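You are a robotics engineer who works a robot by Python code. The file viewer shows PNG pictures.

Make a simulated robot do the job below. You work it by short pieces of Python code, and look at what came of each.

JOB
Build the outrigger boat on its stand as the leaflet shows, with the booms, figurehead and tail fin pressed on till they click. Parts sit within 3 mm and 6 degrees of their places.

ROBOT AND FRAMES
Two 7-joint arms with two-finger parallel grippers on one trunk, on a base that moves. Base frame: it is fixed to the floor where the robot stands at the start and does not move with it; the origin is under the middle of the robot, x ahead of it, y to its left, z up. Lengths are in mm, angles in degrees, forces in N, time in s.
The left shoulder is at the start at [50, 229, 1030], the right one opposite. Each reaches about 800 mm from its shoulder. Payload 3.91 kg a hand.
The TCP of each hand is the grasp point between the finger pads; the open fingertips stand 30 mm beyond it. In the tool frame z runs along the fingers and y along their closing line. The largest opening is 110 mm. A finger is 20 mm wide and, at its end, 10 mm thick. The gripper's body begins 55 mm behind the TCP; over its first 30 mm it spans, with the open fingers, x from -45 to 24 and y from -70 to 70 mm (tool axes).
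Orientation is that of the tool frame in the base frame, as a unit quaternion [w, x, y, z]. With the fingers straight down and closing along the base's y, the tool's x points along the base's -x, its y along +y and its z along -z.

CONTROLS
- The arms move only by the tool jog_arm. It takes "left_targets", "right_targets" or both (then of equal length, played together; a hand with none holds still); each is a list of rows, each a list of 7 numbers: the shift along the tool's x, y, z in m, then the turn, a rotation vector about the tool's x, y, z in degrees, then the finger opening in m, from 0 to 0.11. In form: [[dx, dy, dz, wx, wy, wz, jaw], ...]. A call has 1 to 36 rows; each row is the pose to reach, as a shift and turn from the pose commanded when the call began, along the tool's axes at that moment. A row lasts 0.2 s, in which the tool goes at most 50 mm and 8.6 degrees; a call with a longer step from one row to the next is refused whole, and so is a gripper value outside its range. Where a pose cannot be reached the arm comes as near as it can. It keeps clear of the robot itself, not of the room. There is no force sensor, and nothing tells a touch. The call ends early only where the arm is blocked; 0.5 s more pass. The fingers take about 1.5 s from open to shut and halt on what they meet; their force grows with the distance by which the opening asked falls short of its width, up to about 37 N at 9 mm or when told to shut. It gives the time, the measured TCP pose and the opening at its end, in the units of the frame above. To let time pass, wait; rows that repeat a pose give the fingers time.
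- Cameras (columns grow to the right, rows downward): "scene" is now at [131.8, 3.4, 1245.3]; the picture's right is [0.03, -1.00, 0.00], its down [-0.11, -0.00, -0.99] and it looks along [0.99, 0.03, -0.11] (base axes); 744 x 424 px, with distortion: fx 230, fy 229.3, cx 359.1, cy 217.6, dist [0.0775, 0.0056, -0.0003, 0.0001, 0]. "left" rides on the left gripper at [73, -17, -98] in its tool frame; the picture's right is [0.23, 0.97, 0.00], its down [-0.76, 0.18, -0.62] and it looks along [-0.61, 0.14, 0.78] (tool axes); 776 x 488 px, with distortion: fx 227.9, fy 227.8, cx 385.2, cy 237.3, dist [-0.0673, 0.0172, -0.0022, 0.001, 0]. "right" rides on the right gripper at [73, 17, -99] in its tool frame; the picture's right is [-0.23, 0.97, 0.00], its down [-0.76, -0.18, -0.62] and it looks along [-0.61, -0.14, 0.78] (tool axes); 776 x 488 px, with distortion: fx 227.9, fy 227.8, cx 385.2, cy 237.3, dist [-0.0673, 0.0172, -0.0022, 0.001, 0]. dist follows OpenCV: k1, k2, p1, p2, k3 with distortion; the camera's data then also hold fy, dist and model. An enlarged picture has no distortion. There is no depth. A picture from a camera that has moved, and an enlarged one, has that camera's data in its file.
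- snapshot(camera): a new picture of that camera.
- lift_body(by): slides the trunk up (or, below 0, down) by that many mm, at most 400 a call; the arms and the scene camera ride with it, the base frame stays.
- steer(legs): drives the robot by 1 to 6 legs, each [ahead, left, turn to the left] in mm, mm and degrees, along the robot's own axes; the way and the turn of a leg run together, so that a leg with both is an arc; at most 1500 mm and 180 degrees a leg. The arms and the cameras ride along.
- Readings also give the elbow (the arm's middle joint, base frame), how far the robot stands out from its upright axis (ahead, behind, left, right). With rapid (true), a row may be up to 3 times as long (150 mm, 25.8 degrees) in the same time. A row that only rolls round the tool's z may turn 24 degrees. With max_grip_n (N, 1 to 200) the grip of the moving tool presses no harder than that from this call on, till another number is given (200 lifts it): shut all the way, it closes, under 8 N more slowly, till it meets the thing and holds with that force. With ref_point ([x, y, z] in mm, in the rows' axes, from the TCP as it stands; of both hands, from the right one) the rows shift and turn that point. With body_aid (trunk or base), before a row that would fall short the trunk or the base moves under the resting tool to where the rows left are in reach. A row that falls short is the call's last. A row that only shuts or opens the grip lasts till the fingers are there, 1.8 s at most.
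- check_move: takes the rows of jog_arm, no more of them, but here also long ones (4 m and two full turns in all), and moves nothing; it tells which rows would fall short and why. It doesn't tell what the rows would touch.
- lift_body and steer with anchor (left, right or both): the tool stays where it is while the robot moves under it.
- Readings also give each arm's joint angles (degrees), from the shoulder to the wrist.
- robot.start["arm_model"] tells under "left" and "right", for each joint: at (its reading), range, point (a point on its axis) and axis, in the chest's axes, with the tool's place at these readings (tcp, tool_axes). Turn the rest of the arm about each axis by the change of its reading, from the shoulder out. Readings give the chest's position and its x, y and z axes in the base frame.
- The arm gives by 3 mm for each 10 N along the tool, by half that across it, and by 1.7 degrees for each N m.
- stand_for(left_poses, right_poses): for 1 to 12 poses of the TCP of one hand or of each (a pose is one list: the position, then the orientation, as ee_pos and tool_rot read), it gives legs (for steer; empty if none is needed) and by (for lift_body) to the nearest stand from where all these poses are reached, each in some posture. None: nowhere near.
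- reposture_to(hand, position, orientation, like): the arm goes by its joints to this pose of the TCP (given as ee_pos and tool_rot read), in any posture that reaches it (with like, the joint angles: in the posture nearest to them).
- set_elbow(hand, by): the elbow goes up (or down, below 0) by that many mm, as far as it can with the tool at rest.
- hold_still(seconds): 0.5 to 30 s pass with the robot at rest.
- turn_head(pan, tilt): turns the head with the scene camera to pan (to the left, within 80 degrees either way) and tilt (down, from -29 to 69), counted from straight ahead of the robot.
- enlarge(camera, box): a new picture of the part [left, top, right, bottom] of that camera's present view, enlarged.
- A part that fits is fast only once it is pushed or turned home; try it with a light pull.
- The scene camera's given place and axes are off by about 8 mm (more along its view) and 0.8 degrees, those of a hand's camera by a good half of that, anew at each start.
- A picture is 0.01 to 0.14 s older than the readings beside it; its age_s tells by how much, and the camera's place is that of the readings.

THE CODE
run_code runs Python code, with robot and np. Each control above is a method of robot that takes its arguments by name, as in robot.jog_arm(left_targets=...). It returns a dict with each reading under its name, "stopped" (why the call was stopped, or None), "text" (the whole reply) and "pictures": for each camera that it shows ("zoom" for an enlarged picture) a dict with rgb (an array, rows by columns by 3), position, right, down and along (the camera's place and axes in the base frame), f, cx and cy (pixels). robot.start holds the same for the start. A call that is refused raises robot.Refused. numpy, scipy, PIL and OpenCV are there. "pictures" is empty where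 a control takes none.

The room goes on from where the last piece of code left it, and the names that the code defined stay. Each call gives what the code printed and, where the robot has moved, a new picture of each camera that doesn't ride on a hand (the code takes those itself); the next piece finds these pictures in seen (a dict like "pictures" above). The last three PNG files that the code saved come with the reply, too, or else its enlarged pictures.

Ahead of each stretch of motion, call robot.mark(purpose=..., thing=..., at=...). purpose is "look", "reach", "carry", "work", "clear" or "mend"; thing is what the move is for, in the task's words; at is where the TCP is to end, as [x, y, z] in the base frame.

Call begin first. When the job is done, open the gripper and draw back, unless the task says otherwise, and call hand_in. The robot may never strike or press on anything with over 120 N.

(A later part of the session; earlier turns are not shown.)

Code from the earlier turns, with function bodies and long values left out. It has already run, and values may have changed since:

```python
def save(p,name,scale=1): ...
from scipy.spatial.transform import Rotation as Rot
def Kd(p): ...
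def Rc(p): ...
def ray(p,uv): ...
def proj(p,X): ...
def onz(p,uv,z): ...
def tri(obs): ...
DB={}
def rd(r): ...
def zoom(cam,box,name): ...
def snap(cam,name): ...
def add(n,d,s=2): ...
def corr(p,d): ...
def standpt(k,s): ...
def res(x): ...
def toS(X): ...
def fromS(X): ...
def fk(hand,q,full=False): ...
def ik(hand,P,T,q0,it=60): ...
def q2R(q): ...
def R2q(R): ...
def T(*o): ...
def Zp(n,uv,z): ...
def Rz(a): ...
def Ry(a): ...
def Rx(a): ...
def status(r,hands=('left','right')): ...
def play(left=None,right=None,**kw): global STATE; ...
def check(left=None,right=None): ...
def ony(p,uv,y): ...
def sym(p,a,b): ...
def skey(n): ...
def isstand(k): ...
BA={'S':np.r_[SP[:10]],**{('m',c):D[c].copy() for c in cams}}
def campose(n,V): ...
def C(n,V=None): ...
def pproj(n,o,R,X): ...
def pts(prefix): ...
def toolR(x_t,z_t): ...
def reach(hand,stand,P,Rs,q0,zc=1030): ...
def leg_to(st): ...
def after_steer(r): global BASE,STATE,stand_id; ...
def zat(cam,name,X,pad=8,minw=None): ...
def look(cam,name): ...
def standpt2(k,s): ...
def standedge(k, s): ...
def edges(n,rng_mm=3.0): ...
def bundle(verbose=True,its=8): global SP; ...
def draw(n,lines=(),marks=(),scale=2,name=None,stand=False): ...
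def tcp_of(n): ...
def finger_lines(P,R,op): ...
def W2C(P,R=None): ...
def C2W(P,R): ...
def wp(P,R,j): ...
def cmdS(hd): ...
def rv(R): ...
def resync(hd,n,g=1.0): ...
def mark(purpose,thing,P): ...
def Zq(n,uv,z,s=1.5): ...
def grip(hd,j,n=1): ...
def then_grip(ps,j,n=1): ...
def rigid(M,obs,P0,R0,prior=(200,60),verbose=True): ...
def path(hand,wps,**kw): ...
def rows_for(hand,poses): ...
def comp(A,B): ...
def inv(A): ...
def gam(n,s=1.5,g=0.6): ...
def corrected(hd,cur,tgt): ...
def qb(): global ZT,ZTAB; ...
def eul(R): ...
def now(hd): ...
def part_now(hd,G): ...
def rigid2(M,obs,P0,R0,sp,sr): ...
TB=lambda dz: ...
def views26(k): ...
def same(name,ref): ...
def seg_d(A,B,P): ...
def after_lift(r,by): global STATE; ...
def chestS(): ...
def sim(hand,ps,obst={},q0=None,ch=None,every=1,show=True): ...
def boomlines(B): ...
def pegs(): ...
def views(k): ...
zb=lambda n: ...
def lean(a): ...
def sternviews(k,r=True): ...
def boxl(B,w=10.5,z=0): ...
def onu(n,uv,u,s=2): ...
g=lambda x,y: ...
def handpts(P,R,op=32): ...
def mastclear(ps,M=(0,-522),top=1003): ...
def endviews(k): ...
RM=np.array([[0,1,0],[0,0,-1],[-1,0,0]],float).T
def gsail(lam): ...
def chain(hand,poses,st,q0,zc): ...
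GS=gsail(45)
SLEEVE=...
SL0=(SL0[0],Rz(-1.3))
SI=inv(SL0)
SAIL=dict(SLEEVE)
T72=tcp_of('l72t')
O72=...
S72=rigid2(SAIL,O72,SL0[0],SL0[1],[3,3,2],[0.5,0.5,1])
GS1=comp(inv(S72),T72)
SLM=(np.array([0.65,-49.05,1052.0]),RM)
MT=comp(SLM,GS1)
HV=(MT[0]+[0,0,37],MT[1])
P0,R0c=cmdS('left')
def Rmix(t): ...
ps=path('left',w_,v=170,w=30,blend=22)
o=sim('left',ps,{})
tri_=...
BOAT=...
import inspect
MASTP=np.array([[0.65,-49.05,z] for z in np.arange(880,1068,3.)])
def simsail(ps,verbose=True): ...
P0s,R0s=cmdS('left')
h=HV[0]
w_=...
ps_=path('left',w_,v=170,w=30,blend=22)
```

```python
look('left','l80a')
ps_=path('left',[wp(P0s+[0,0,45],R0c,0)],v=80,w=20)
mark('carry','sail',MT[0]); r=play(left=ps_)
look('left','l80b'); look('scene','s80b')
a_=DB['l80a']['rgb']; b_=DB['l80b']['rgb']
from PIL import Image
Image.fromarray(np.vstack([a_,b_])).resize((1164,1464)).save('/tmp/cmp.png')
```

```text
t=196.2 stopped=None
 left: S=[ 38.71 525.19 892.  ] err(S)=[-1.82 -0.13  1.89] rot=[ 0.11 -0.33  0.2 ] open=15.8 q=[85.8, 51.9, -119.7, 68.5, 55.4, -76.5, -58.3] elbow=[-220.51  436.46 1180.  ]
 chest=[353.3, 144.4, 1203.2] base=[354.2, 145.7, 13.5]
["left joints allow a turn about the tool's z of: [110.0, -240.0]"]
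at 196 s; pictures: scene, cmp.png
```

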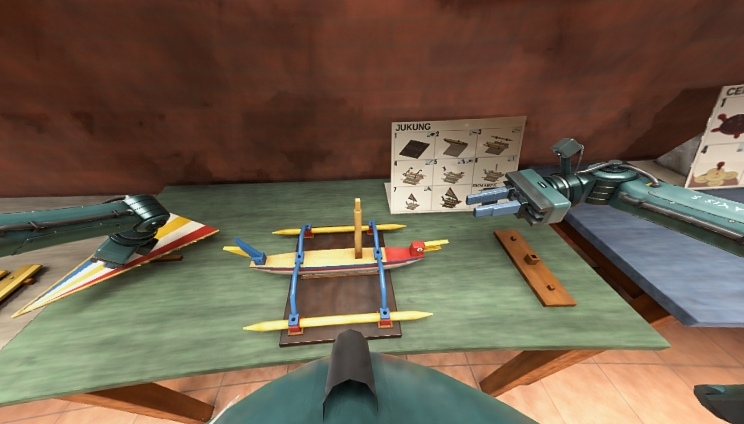

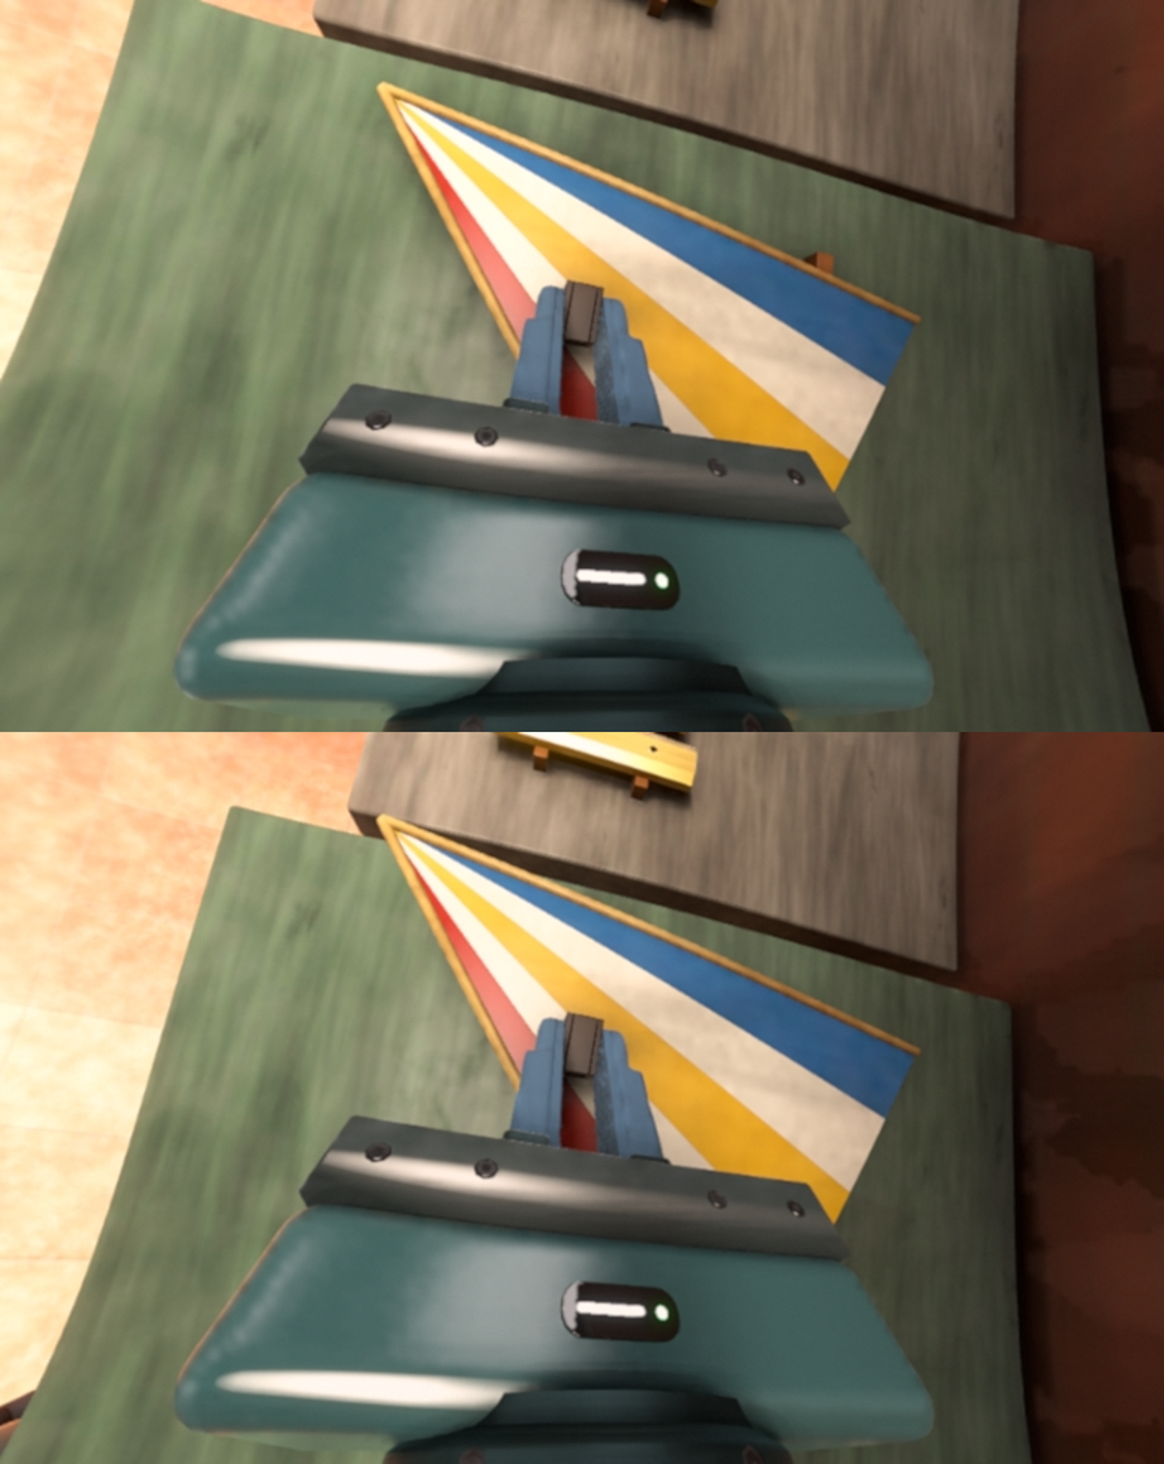

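```python
w_=[wp((42,475,1035),Rmix(.16),0),wp((45,295,1175),Rmix(.62),0),wp(h+[48,85,52],Rmix(.98),0),wp(h+[26,6,26],MT[1],0),wp(h+[2,0,10],MT[1],0),wp(h+[0,0,1],MT[1],0)]
ps_=path('left',w_,v=160,w=28,blend=22)
print(len(ps_)); simsail(ps_); check(left=ps_); o_=sim('left',ps_,{'mast':MASTP[::6],'boat':BOAT[::3]})
```

```text
29
(0, array([ 40., 541., 878.]), 425, 183, 862, 474)
(1, array([ 41., 532., 900.]), 422, 174, 878, 467)
(2, array([ 41., 521., 930.]), 419, 170, 898, 457)
(3, array([ 42., 510., 959.]), 416, 172, 919, 448)
(4, array([ 43., 499., 988.]), 414, 179, 940, 439)
(5, array([  44.,  485., 1013.]), 412, 187, 957, 429)
(6, array([  44.,  467., 1028.]), 408, 187, 961, 416)
(7, array([  45.,  448., 1042.]), 407, 183, 965, 404)
(8, array([  46.,  429., 1055.]), 408, 175, 969, 392)
(9, array([  47.,  410., 1069.]), 406, 164, 974, 380)
(10, array([  48.,  391., 1083.]), 400, 149, 980, 367)
(11, array([  50.,  371., 1097.]), 390, 132, 987, 356)
(12, array([  51.,  352., 1111.]), 375, 112, 996, 343)
(13, array([  52.,  333., 1125.]), 355, 93, 1005, 331)
(14, array([  54.,  315., 1139.]), 332, 80, 1016, 321)
(15, array([  54.,  292., 1149.]), 299, 62, 1024, 307)
(16, array([  54.,  261., 1149.]), 257, 56, 1022, 282)
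(17, array([  53.,  229., 1148.]), 214, 73, 1021, 257)
(18, array([  52.,  197., 1146.]), 173, 93, 1020, 232)
(19, array([  52.,  165., 1145.]), 132, 112, 1021, 207)
(20, array([  51.,  133., 1144.]), 95, 95, 1023, 177)
(21, array([  50.,  101., 1143.]), 63, 63, 1026, 147)
(22, array([  49.,   70., 1142.]), 47, 48, 1029, 121)
(23, array([  47.,   38., 1139.]), 55, 55, 1032, 97)
(24, array([  41.,    9., 1132.]), 52, 52, 1027, 72)
(25, array([  33.,  -20., 1122.]), 45, 45, 1019, 53)
(26, array([  19.,  -43., 1111.]), 32, 32, 1008, 42)
(27, array([   5.,  -48., 1096.]), 18, 18, 993, 32)
(28, array([   1.,  -49., 1090.]), 13, 14, 987, 30)
29 rows: every row is in reach
end q [103.  12. -94. 113.  57. -93. 101.] elbow [-123.  248. 1271.] wrist [-152.  -50. 1243.] maxerr 0.1 0.0 {'mast': (104, 'wrist', 28), 'boat': (111, 'wrist', 28)}
at 196 s; pictures: scene
```

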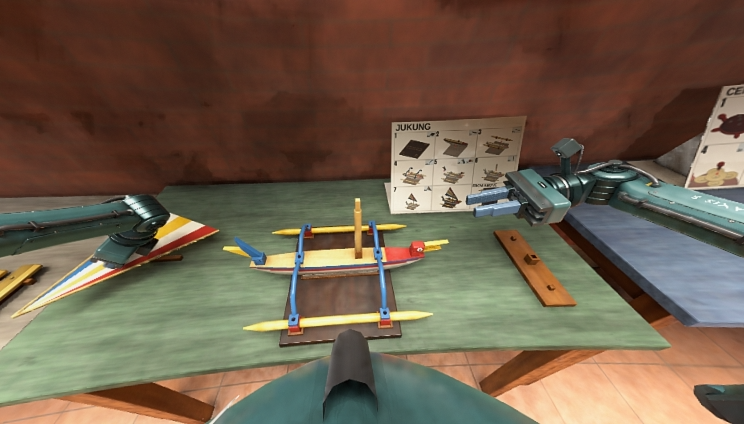

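```python
w_=[wp((42,475,1035),Rmix(.16),0),wp((45,295,1175),Rmix(.62),0),wp(h+[48,85,52],Rmix(.98),0),wp(h+[26,6,26],MT[1],0),wp(h+[8,0,11],MT[1],0),wp(h+[4,0,2],MT[1],0)]
ps_=path('left',w_,v=160,w=28,blend=22)
if check(left=ps_):
    mark('carry','sail',MT[0]); r=play(left=ps_)
    look('left','l81a'); look('right','r81a'); look('scene','s81a')
    Image.fromarray(np.vstack([DB['l81a']['rgb'],DB['r81a']['rgb']])).resize((1164,1464)).save('/tmp/cmp.png')
```

```text
29 rows: every row is in reach
t=202.4 stopped=None
 left: S=[ -15.79  -50.69 1109.9 ] err(S)=[-2.11 -1.09  0.82] rot=[ 0.01 -0.19 -0.11] open=15.8 q=[104.4, 12.1, -94.9, 112.2, 57.9, -91.6, 100.9] elbow=[-122.21  246.49 1274.8 ]
 chest=[353.1, 143.6, 1200.8] base=[354.2, 145.7, 13.5]
["left joints allow a turn about the tool's z of: [290.0, -90.0]"]
at 202 s; pictures: scene, cmp.png
```

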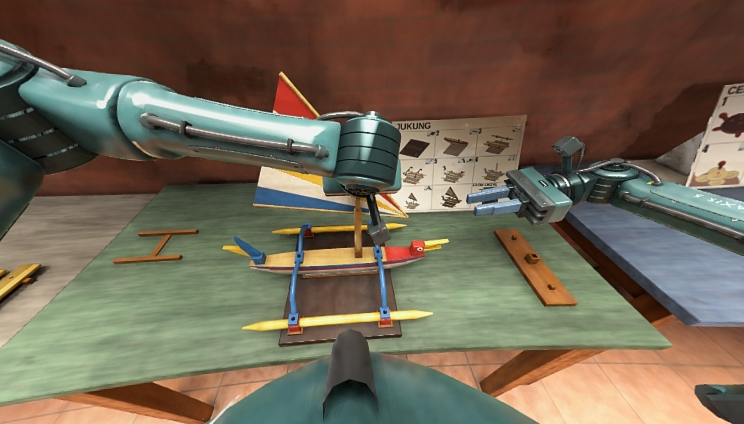

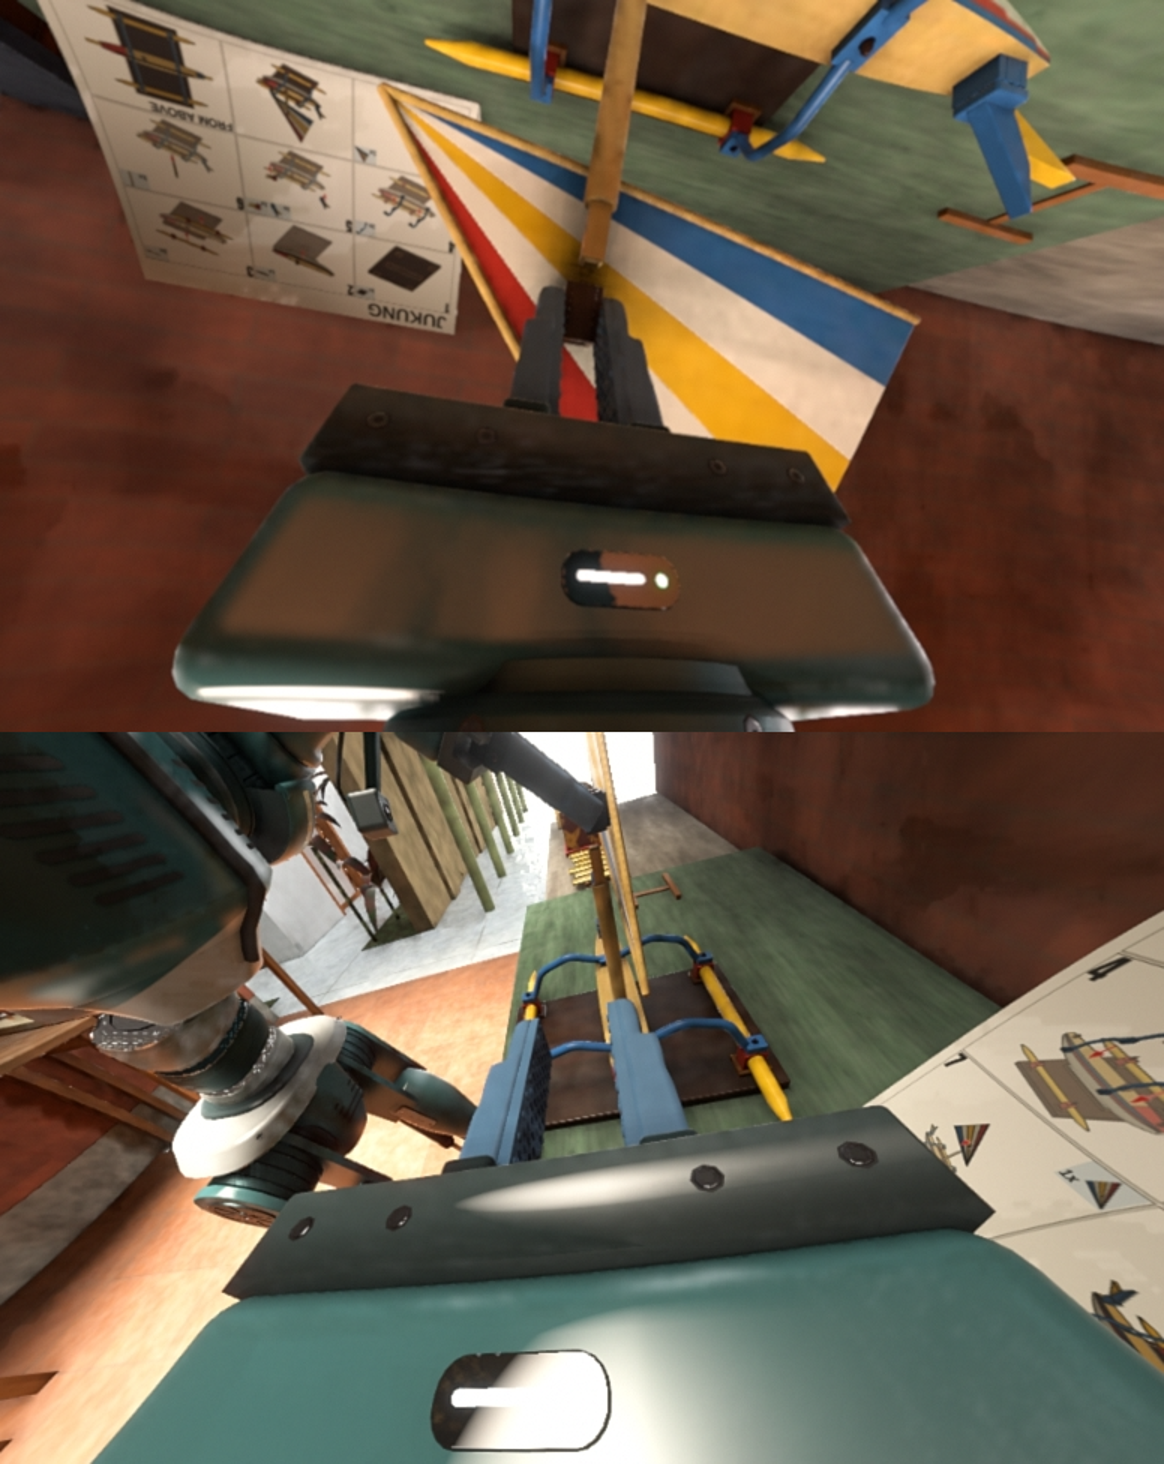

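```python
zat('left','l81z',[(0,-49,1030),(0,-49,1110)],pad=10)
zat('right','r81z',[(0,-49,1030),(0,-49,1110)],pad=5)
```

```text
at 202 s; pictures: 697_zoom.png, 698_zoom.png
```

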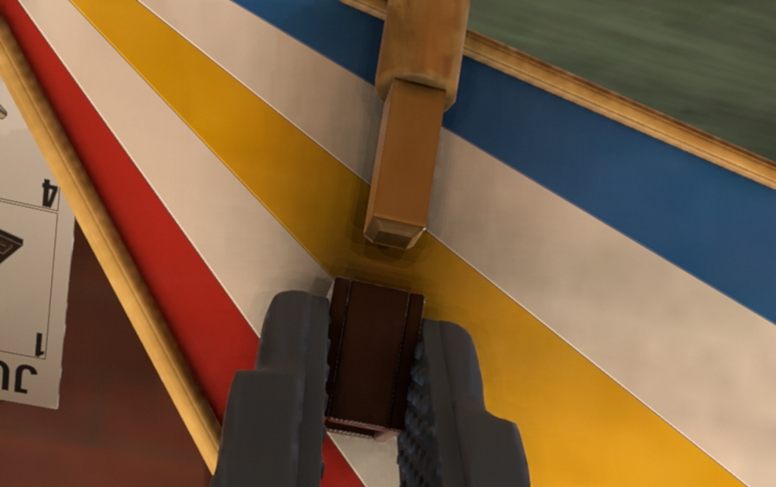

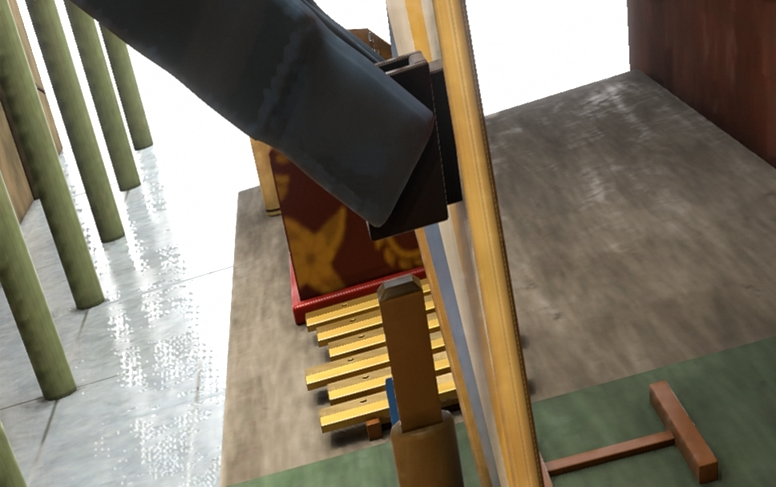

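```python
gam('l81z',2,0.55); gam('r81z',2,0.55)
print({k:toS(v) for k,v in BA.items() if isinstance(k,str) and k.startswith('M7')})
```

```text
{'M7.c_fr': array([   5.55,  -54.08, 1065.68]), 'M7.c_nr': array([  -4.24,  -53.91, 1065.9 ]), 'M7.sh_nr': array([  -4.06,  -53.69, 1039.33])}
at 202 s; pictures: l81z.png, r81z.png
```

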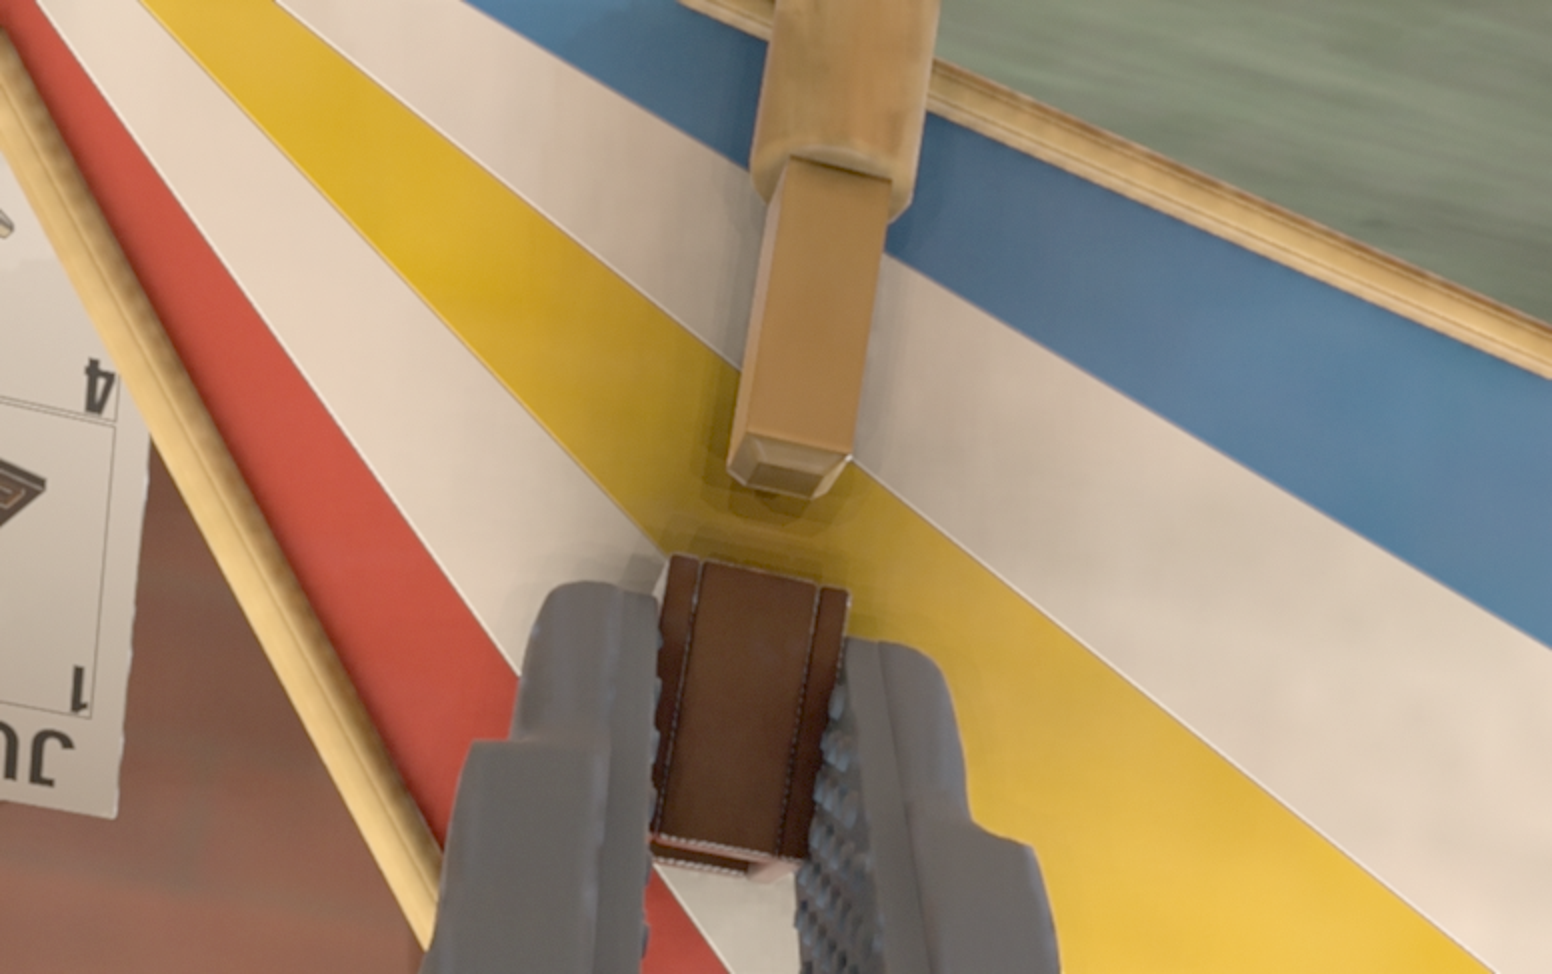

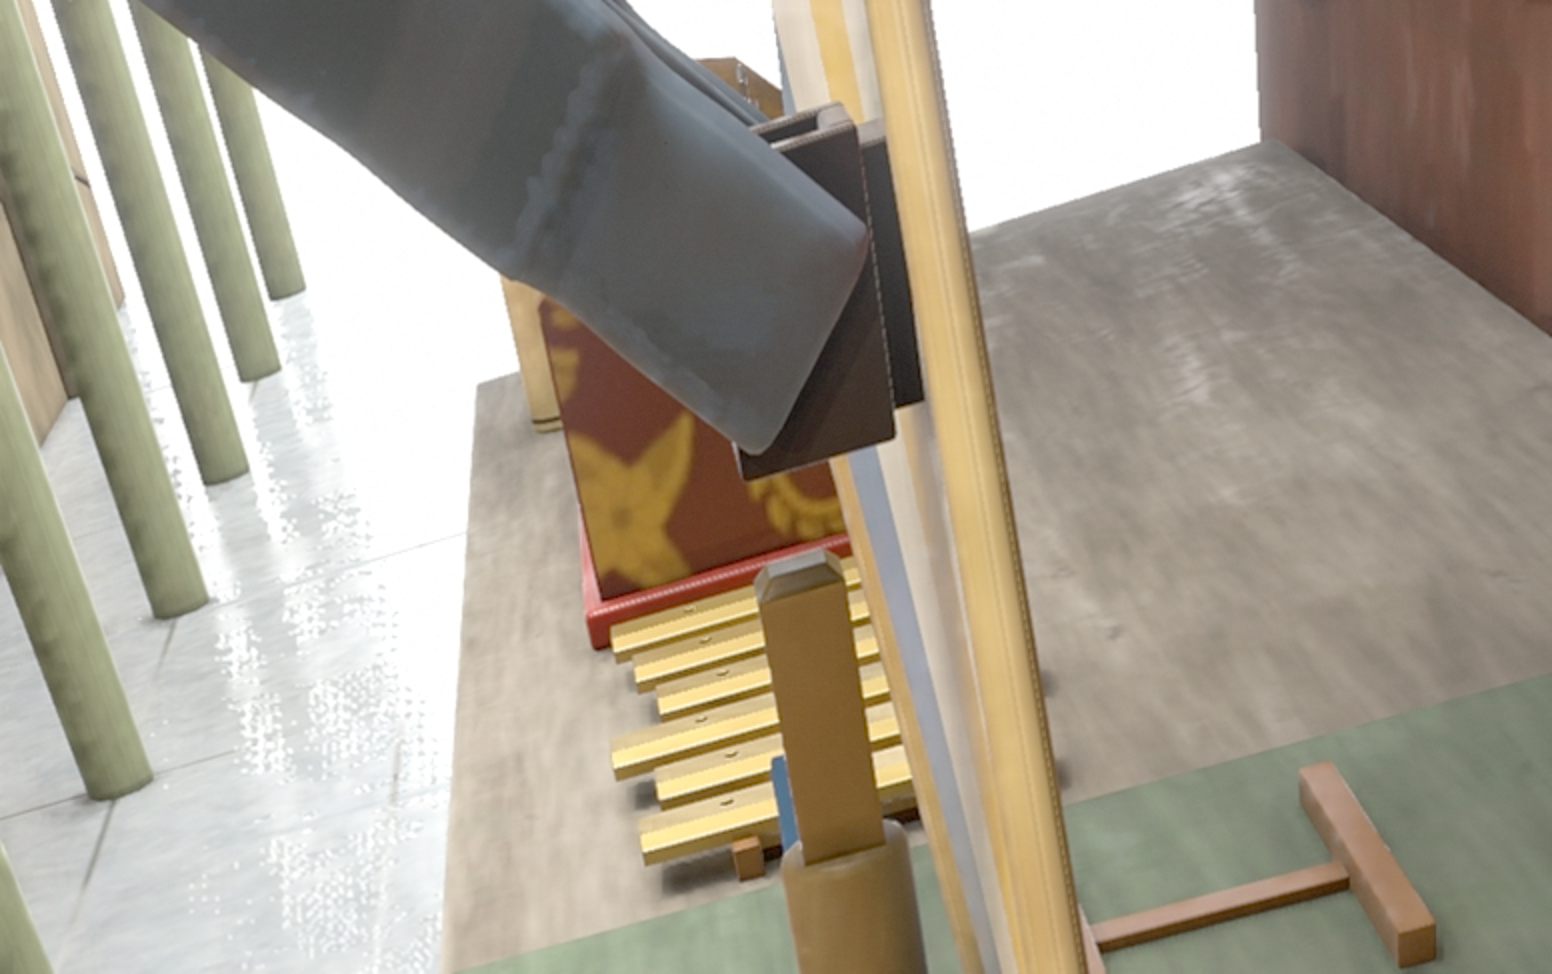

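```python
add('l81z',{'M7.c_nr':(748,432),'M7.sh_nr':(790,157),'M7.c_fr':(727,467)},2)
add('r81z',{'M7.c_nr':(760,604),'M7.c_fr':(845,582),'M7.sh_nr':(805,866)},2)
qb()
TEN={'c_nr':(-4.9,-4.9,26.4),'c_nl':(-4.9,4.9,26.4),'c_fr':(4.9,-4.9,26.4),'sh_nr':(-4.9,-4.9,0),'sh_nl':(-4.9,4.9,0),'sh_fr':(4.9,-4.9,0)}
ten=rigid2(TEN,[('l81z',2,{'c_nr':(748,432),'c_nl':(851,456),'sh_nr':(790,157),'sh_nl':(891,181),'c_fr':(727,467)}),('r81z',2,{'c_nr':(760,604),'c_fr':(845,582),'sh_nr':(805,866),'sh_fr':(885,844)})],(0.65,-49,1039.3),np.eye(3),[5,5,5],[1,1,3])
print('tenon top',ten[0]+ten[1]@[0,0,28])
la=DB['l81a']
sl0=comp(cmdS('left'),inv(GS1)); print('cmd sleeve',sl0[0])
sl=rigid2(SAIL,[('l81z',2,{'o_nb':(670,554),'o_fb':(850,591),'o_nt':(650,836)}),('r81z',2,{'o_nb':(744,482),'i_nb':(895,439),'i_nt':(857,124)}),('l81a',1.5,{'apex':(380,85),'blue':(920,320)})],sl0[0],sl0[1],[5,5,5],[3,3,3])
print('rot vs target',rv(sl[1]@RM.T),'bottom',sl[0]+sl[1]@[0,12.7,0])
print(tcp_of('l81z'))
```

```text
med res 0.34 stand [806.29 279.23 822.9   13.21 139.91  99.82  37.11  33.11  43.
P [   0.53  -49.18 1039.38] yaw,pitch(u),roll(v) [-1.47 -0.61  0.8 ] sd [0.15 0.12 0.07 0.29 0.35 0.89] med 1.13 [(('r81z', 'sh_nr'), 2.2)]
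tenon top [   0.92  -48.89 1067.38]
cmd sleeve [   4.65  -49.12 1091.  ]
P [   4.78  -50.05 1091.07] yaw,pitch(u),roll(v) [129.82 -88.16  39.9 ] sd [0.09 0.14 0.09 0.38 0.27 0.16] med 2.07 [(('l81z', 'o_nb'), 2.1), (('l81z', 'o_nt'), 8.1), (('r81z', 'o_nb'), 2.0), (('l81a', 'apex'), 2.3), (('l81a', 'blue'), 5.9)]
rot vs target [-1.18  1.41 -0.08] bottom [   4.47  -50.31 1078.38]
(array([ -15.79,  -50.97, 1109.92]), array([[-0.71,  0.  ,  0.71],
       [ 0.  ,  1.  ,  0.  ],
       [-0.71,  0.01, -0.71]]))
at 202 s; pictures: none, as the robot has not moved
```

```python
def onplane(n,uv,axis,val,s=2):
    p=C(n); X1=toS(onz(p,np.array(uv)/s-.5,p['position'][2]-50)); o=toS(p['position']); d=X1-o
    return o+d*(val-o[axis])/d[axis]
print('o_nb',T(('l81z',(670,554)),('r81z',(744,482))))
print('c_nr',T(('l81z',(748,432)),('r81z',(760,604))))
print('sh_nr',T(('l81z',(790,157)),('r81z',(805,866))))
print('left cam, tenon near face');
for uv in[(748,432),(851,456),(790,157),(891,181)]: print(onplane('l81z',uv,0,-4.2))
print('left cam, sleeve outer face')
for uv in[(670,554),(850,591),(702,561),(821,587),(662,838),(779,857)]: print(onplane('l81z',uv,0,-3.7))
print('right cam, tenon')
for uv in[(760,604),(845,582),(805,866),(885,844)]: print(onplane('r81z',uv,1,-53.9))
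print('right cam, sleeve')
for uv in[(744,482),(895,439),(857,124)]: print(onplane('r81z',uv,1,-58.4))
gam('r81a',2,0.7)
```

```text
o_nb (array([  -3.67,  -58.88, 1078.58]), [0.1, 0.1])
c_nr (array([  -4.18,  -53.69, 1066.11]), [0.0, 0.0])
sh_nr (array([  -4.25,  -53.89, 1039.1 ]), [0.1, 0.1])
left cam, tenon near face
[  -4.2   -53.7  1066.14]
[  -4.2   -43.94 1066.25]
[  -4.2   -53.86 1039.17]
[  -4.2   -44.09 1039.07]
left cam, sleeve outer face
[  -3.7   -58.87 1078.7 ]
[  -3.7   -42.06 1078.66]
[  -3.7   -55.92 1078.73]
[  -3.7   -44.78 1078.85]
[  -3.7   -55.51 1104.27]
[  -3.7   -44.86 1104.08]
right cam, tenon
[  -4.19  -53.9  1066.15]
[   5.48  -53.9  1065.91]
[  -4.29  -53.9  1039.02]
[   5.49  -53.9  1039.03]
right cam, sleeve
[  -3.69  -58.4  1078.38]
[  12.73  -58.4  1078.21]
[  13.15  -58.4  1103.81]
at 202 s; pictures: r81a.png
```

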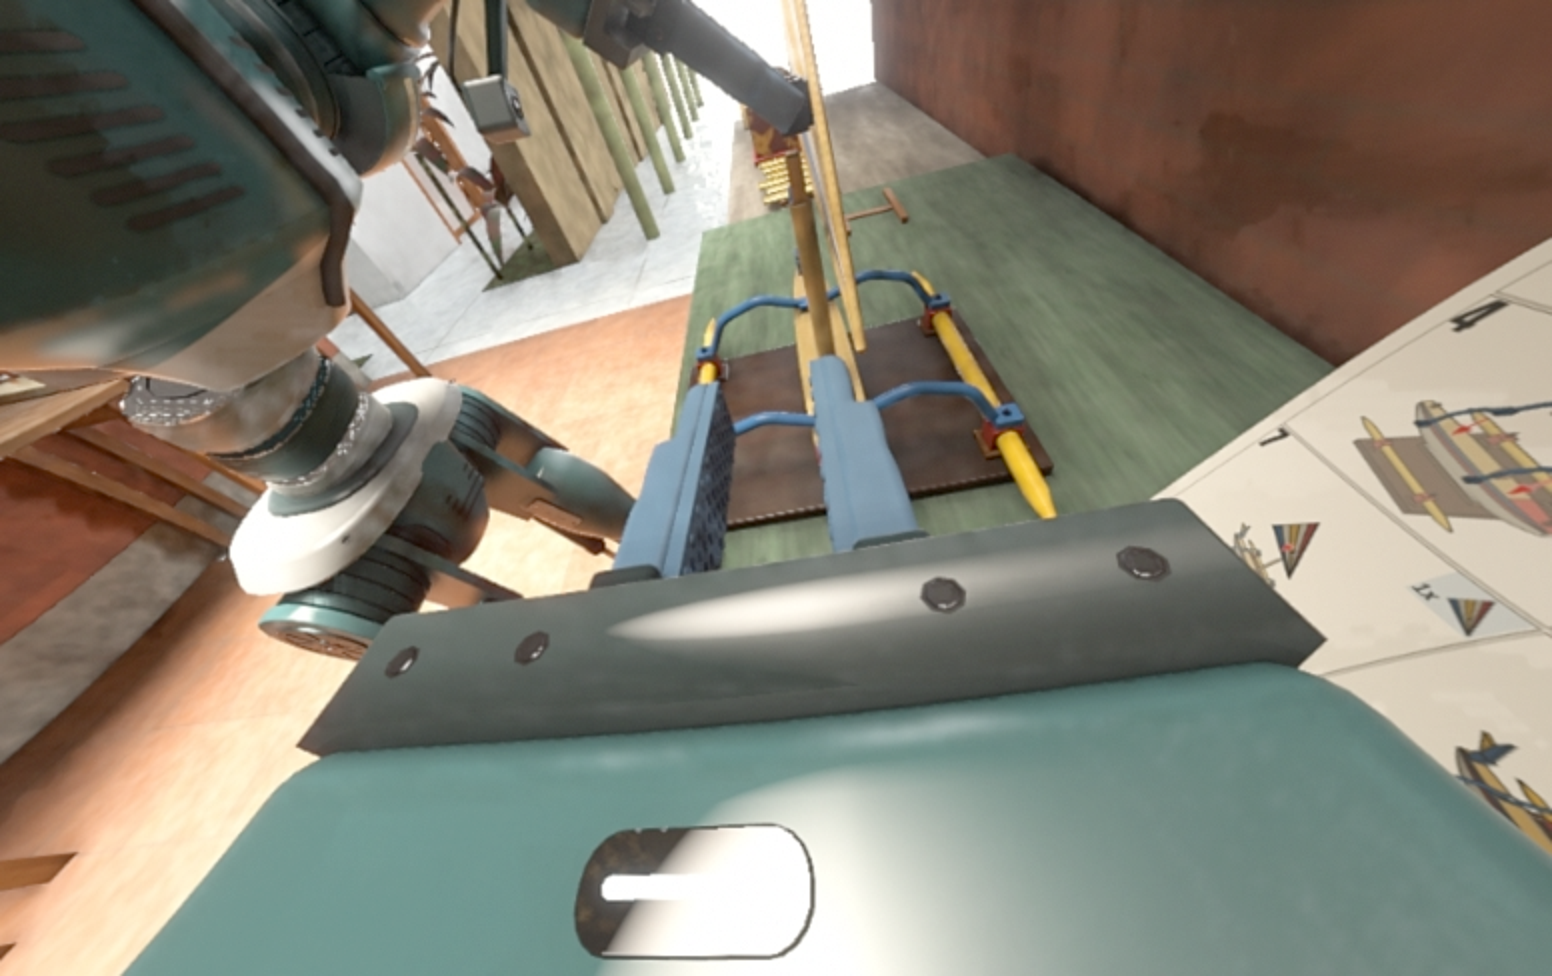

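```python
cur=(np.array([4.72,-50.32,1091.2]),Ry(0.9)@RM)
tgt=(np.array([0.85,-48.9,1084.2]),RM)
Pn,Rn=corrected('left',cur,tgt); print(Pn,Pn-cmdS('left')[0])
ps_=path('left',[wp(Pn,Rn,0)],v=18,w=5)
mark('carry','sail',MT[0]); r=play(left=ps_)
look('left','l82a'); look('right','r82a')
zat('left','l82z',[(0,-49,1030),(0,-49,1110)],pad=10)
zat('right','r82z',[(0,-49,1030),(0,-49,1110)],pad=5)
gam('l82z',2,0.55); gam('r82z',2,0.55)
```

```text
[ -18.41  -48.05 1101.78] [-4.15  1.42 -7.3 ]
t=203.6 stopped=None
 left: S=[ -19.45  -50.11 1102.  ] err(S)=[-1.61 -1.86  0.22] rot=[ 0.49 -0.26  0.02] open=15.8 q=[103.8, 11.9, -96.0, 113.7, 56.1, -92.1, 102.5] elbow=[-125.3   244.67 1273.9 ]
 chest=[353.1, 143.5, 1200.8] base=[354.2, 145.7, 13.5]
["left joints allow a turn about the tool's z of: [290.0, -90.0]"]
at 204 s; pictures: scene, l82z.png, r82z.png
```

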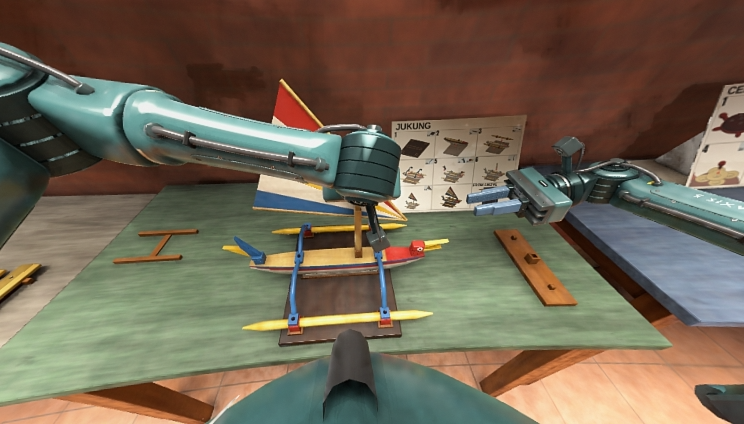

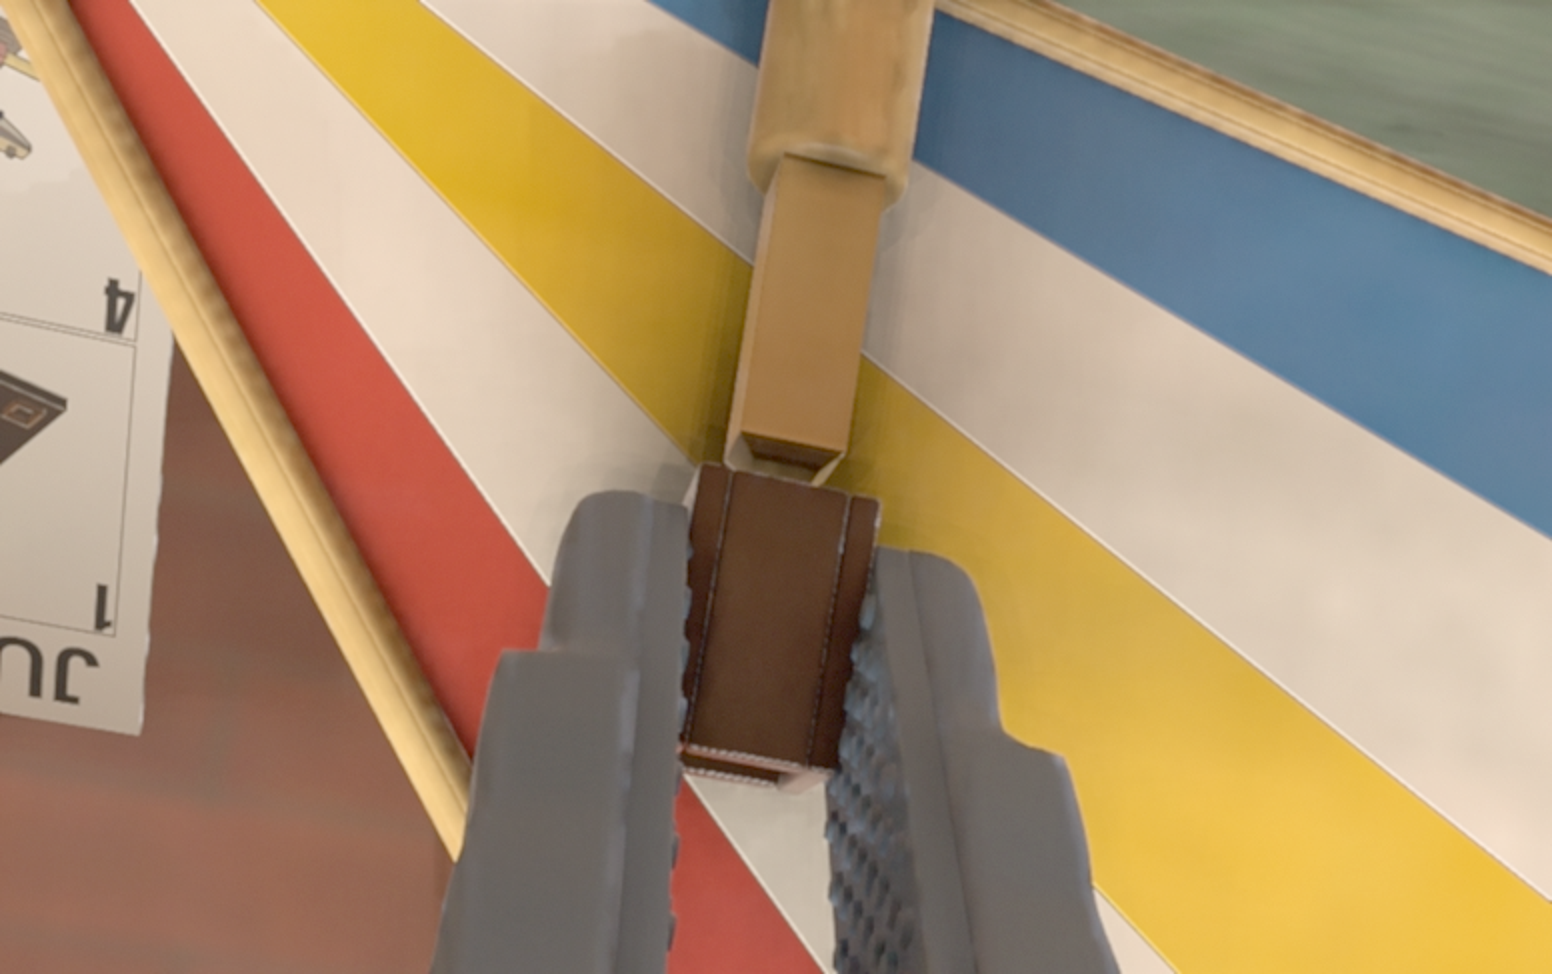

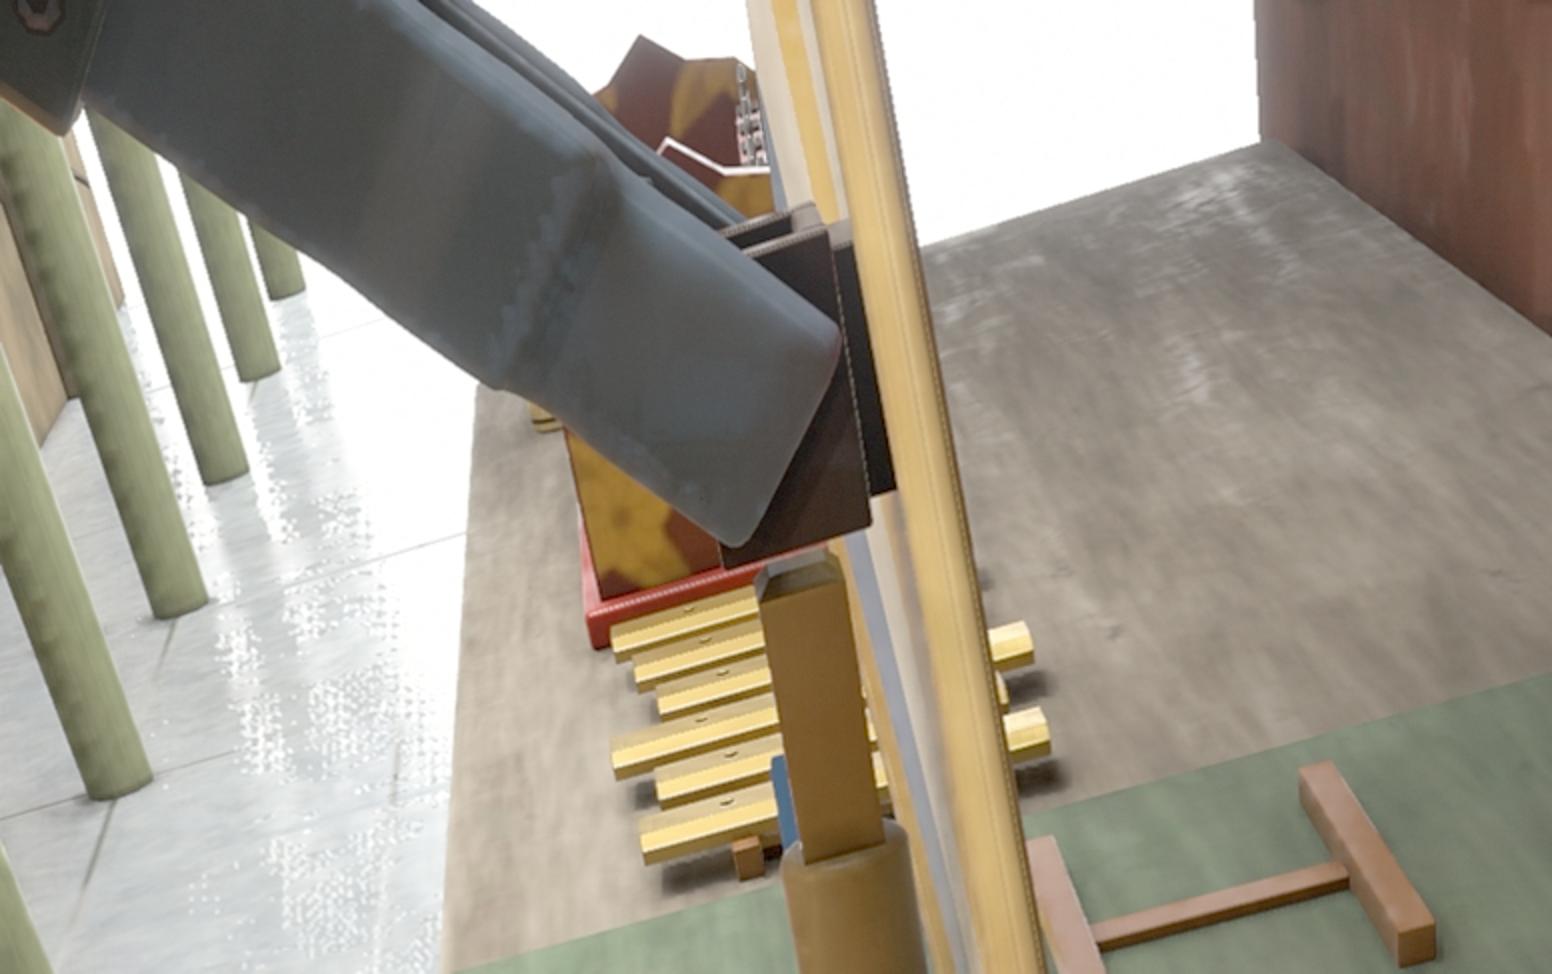

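```python
add('l82z',{'M7.c_nr':(742,431),'M7.sh_nr':(785,154),'M7.c_fr':(724,464)},2)
add('r82z',{'M7.c_nr':(760,604),'M7.c_fr':(845,582),'M7.sh_nr':(805,866)},2)
qb()
X,e=T(('l82z',(698,462)),('r82z',(724,568))); print('o_nb',X,e)
print('left cam, tenon near face');
for uv in[(742,431),(846,453),(785,154),(885,177)]: print(onplane('l82z',uv,0,-4.2))
print('left cam, sleeve outer face')
for uv in[(698,462),(880,500),(732,470),(851,495),(692,747),(810,767)]: print(onplane('l82z',uv,0,X[0]))
print('right cam, tenon')
for uv in[(760,604),(845,582)]: print(onplane('r82z',uv,1,-53.9))
print('right cam, sleeve')
for uv in[(724,568),(873,525),(828,226)]: print(onplane('r82z',uv,1,X[1]))
```

```text
med res 0.34 stand [806.29 279.29 822.9   13.21 139.92  99.83  37.11  33.11  43.
  bad r70m [('M7.sh_nr', np.float64(2.1))] 0/0 edges
o_nb [  -7.49  -57.57 1071.01] [0.3, 0.3]
left cam, tenon near face
[  -4.2   -53.79 1066.  ]
[  -4.2   -43.9  1066.07]
[  -4.2   -53.81 1039.05]
[  -4.2   -44.11 1039.04]
left cam, sleeve outer face
[  -7.49  -57.62 1070.75]
[  -7.49  -40.75 1070.88]
[  -7.49  -54.5  1070.86]
[  -7.49  -43.46 1070.96]
[  -7.49  -54.21 1096.13]
[  -7.49  -43.51 1096.08]
right cam, tenon
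[  -4.18  -53.9  1066.19]
[   5.49  -53.9  1065.94]
right cam, sleeve
[  -7.42  -57.57 1071.26]
[   9.23  -57.57 1071.2 ]
[   9.01  -57.57 1096.84]
at 204 s; pictures: none, as the robot has not moved
```

```python
Pn,Rn=cmdS('left')
ps_=path('left',[wp(Pn+[-0.1,0.1,-13],Rn,0)],v=22,w=5)
mark('carry','sail',MT[0]); r=play(left=ps_)
look('left','l83a'); look('right','r83a')
zat('left','l83z',[(0,-49,1030),(0,-49,1110)],pad=10)
zat('right','r83z',[(0,-49,1030),(0,-49,1110)],pad=5)
gam('l83z',2,0.55); gam('r83z',2,0.55)
```

```text
t=204.9 stopped=None
 left: S=[ -19.78  -50.2  1088.6 ] err(S)=[-1.83 -1.99 -0.18] rot=[ 0.48 -0.16  0.02] open=15.8 q=[102.4, 11.6, -97.2, 113.9, 54.3, -91.9, 103.6] elbow=[-122.9   247.44 1265.6 ]
 chest=[353.1, 143.6, 1200.8] base=[354.2, 145.7, 13.5]
["left joints allow a turn about the tool's z of: [290.0, -90.0]"]
at 205 s; pictures: scene, l83z.png, r83z.png
```

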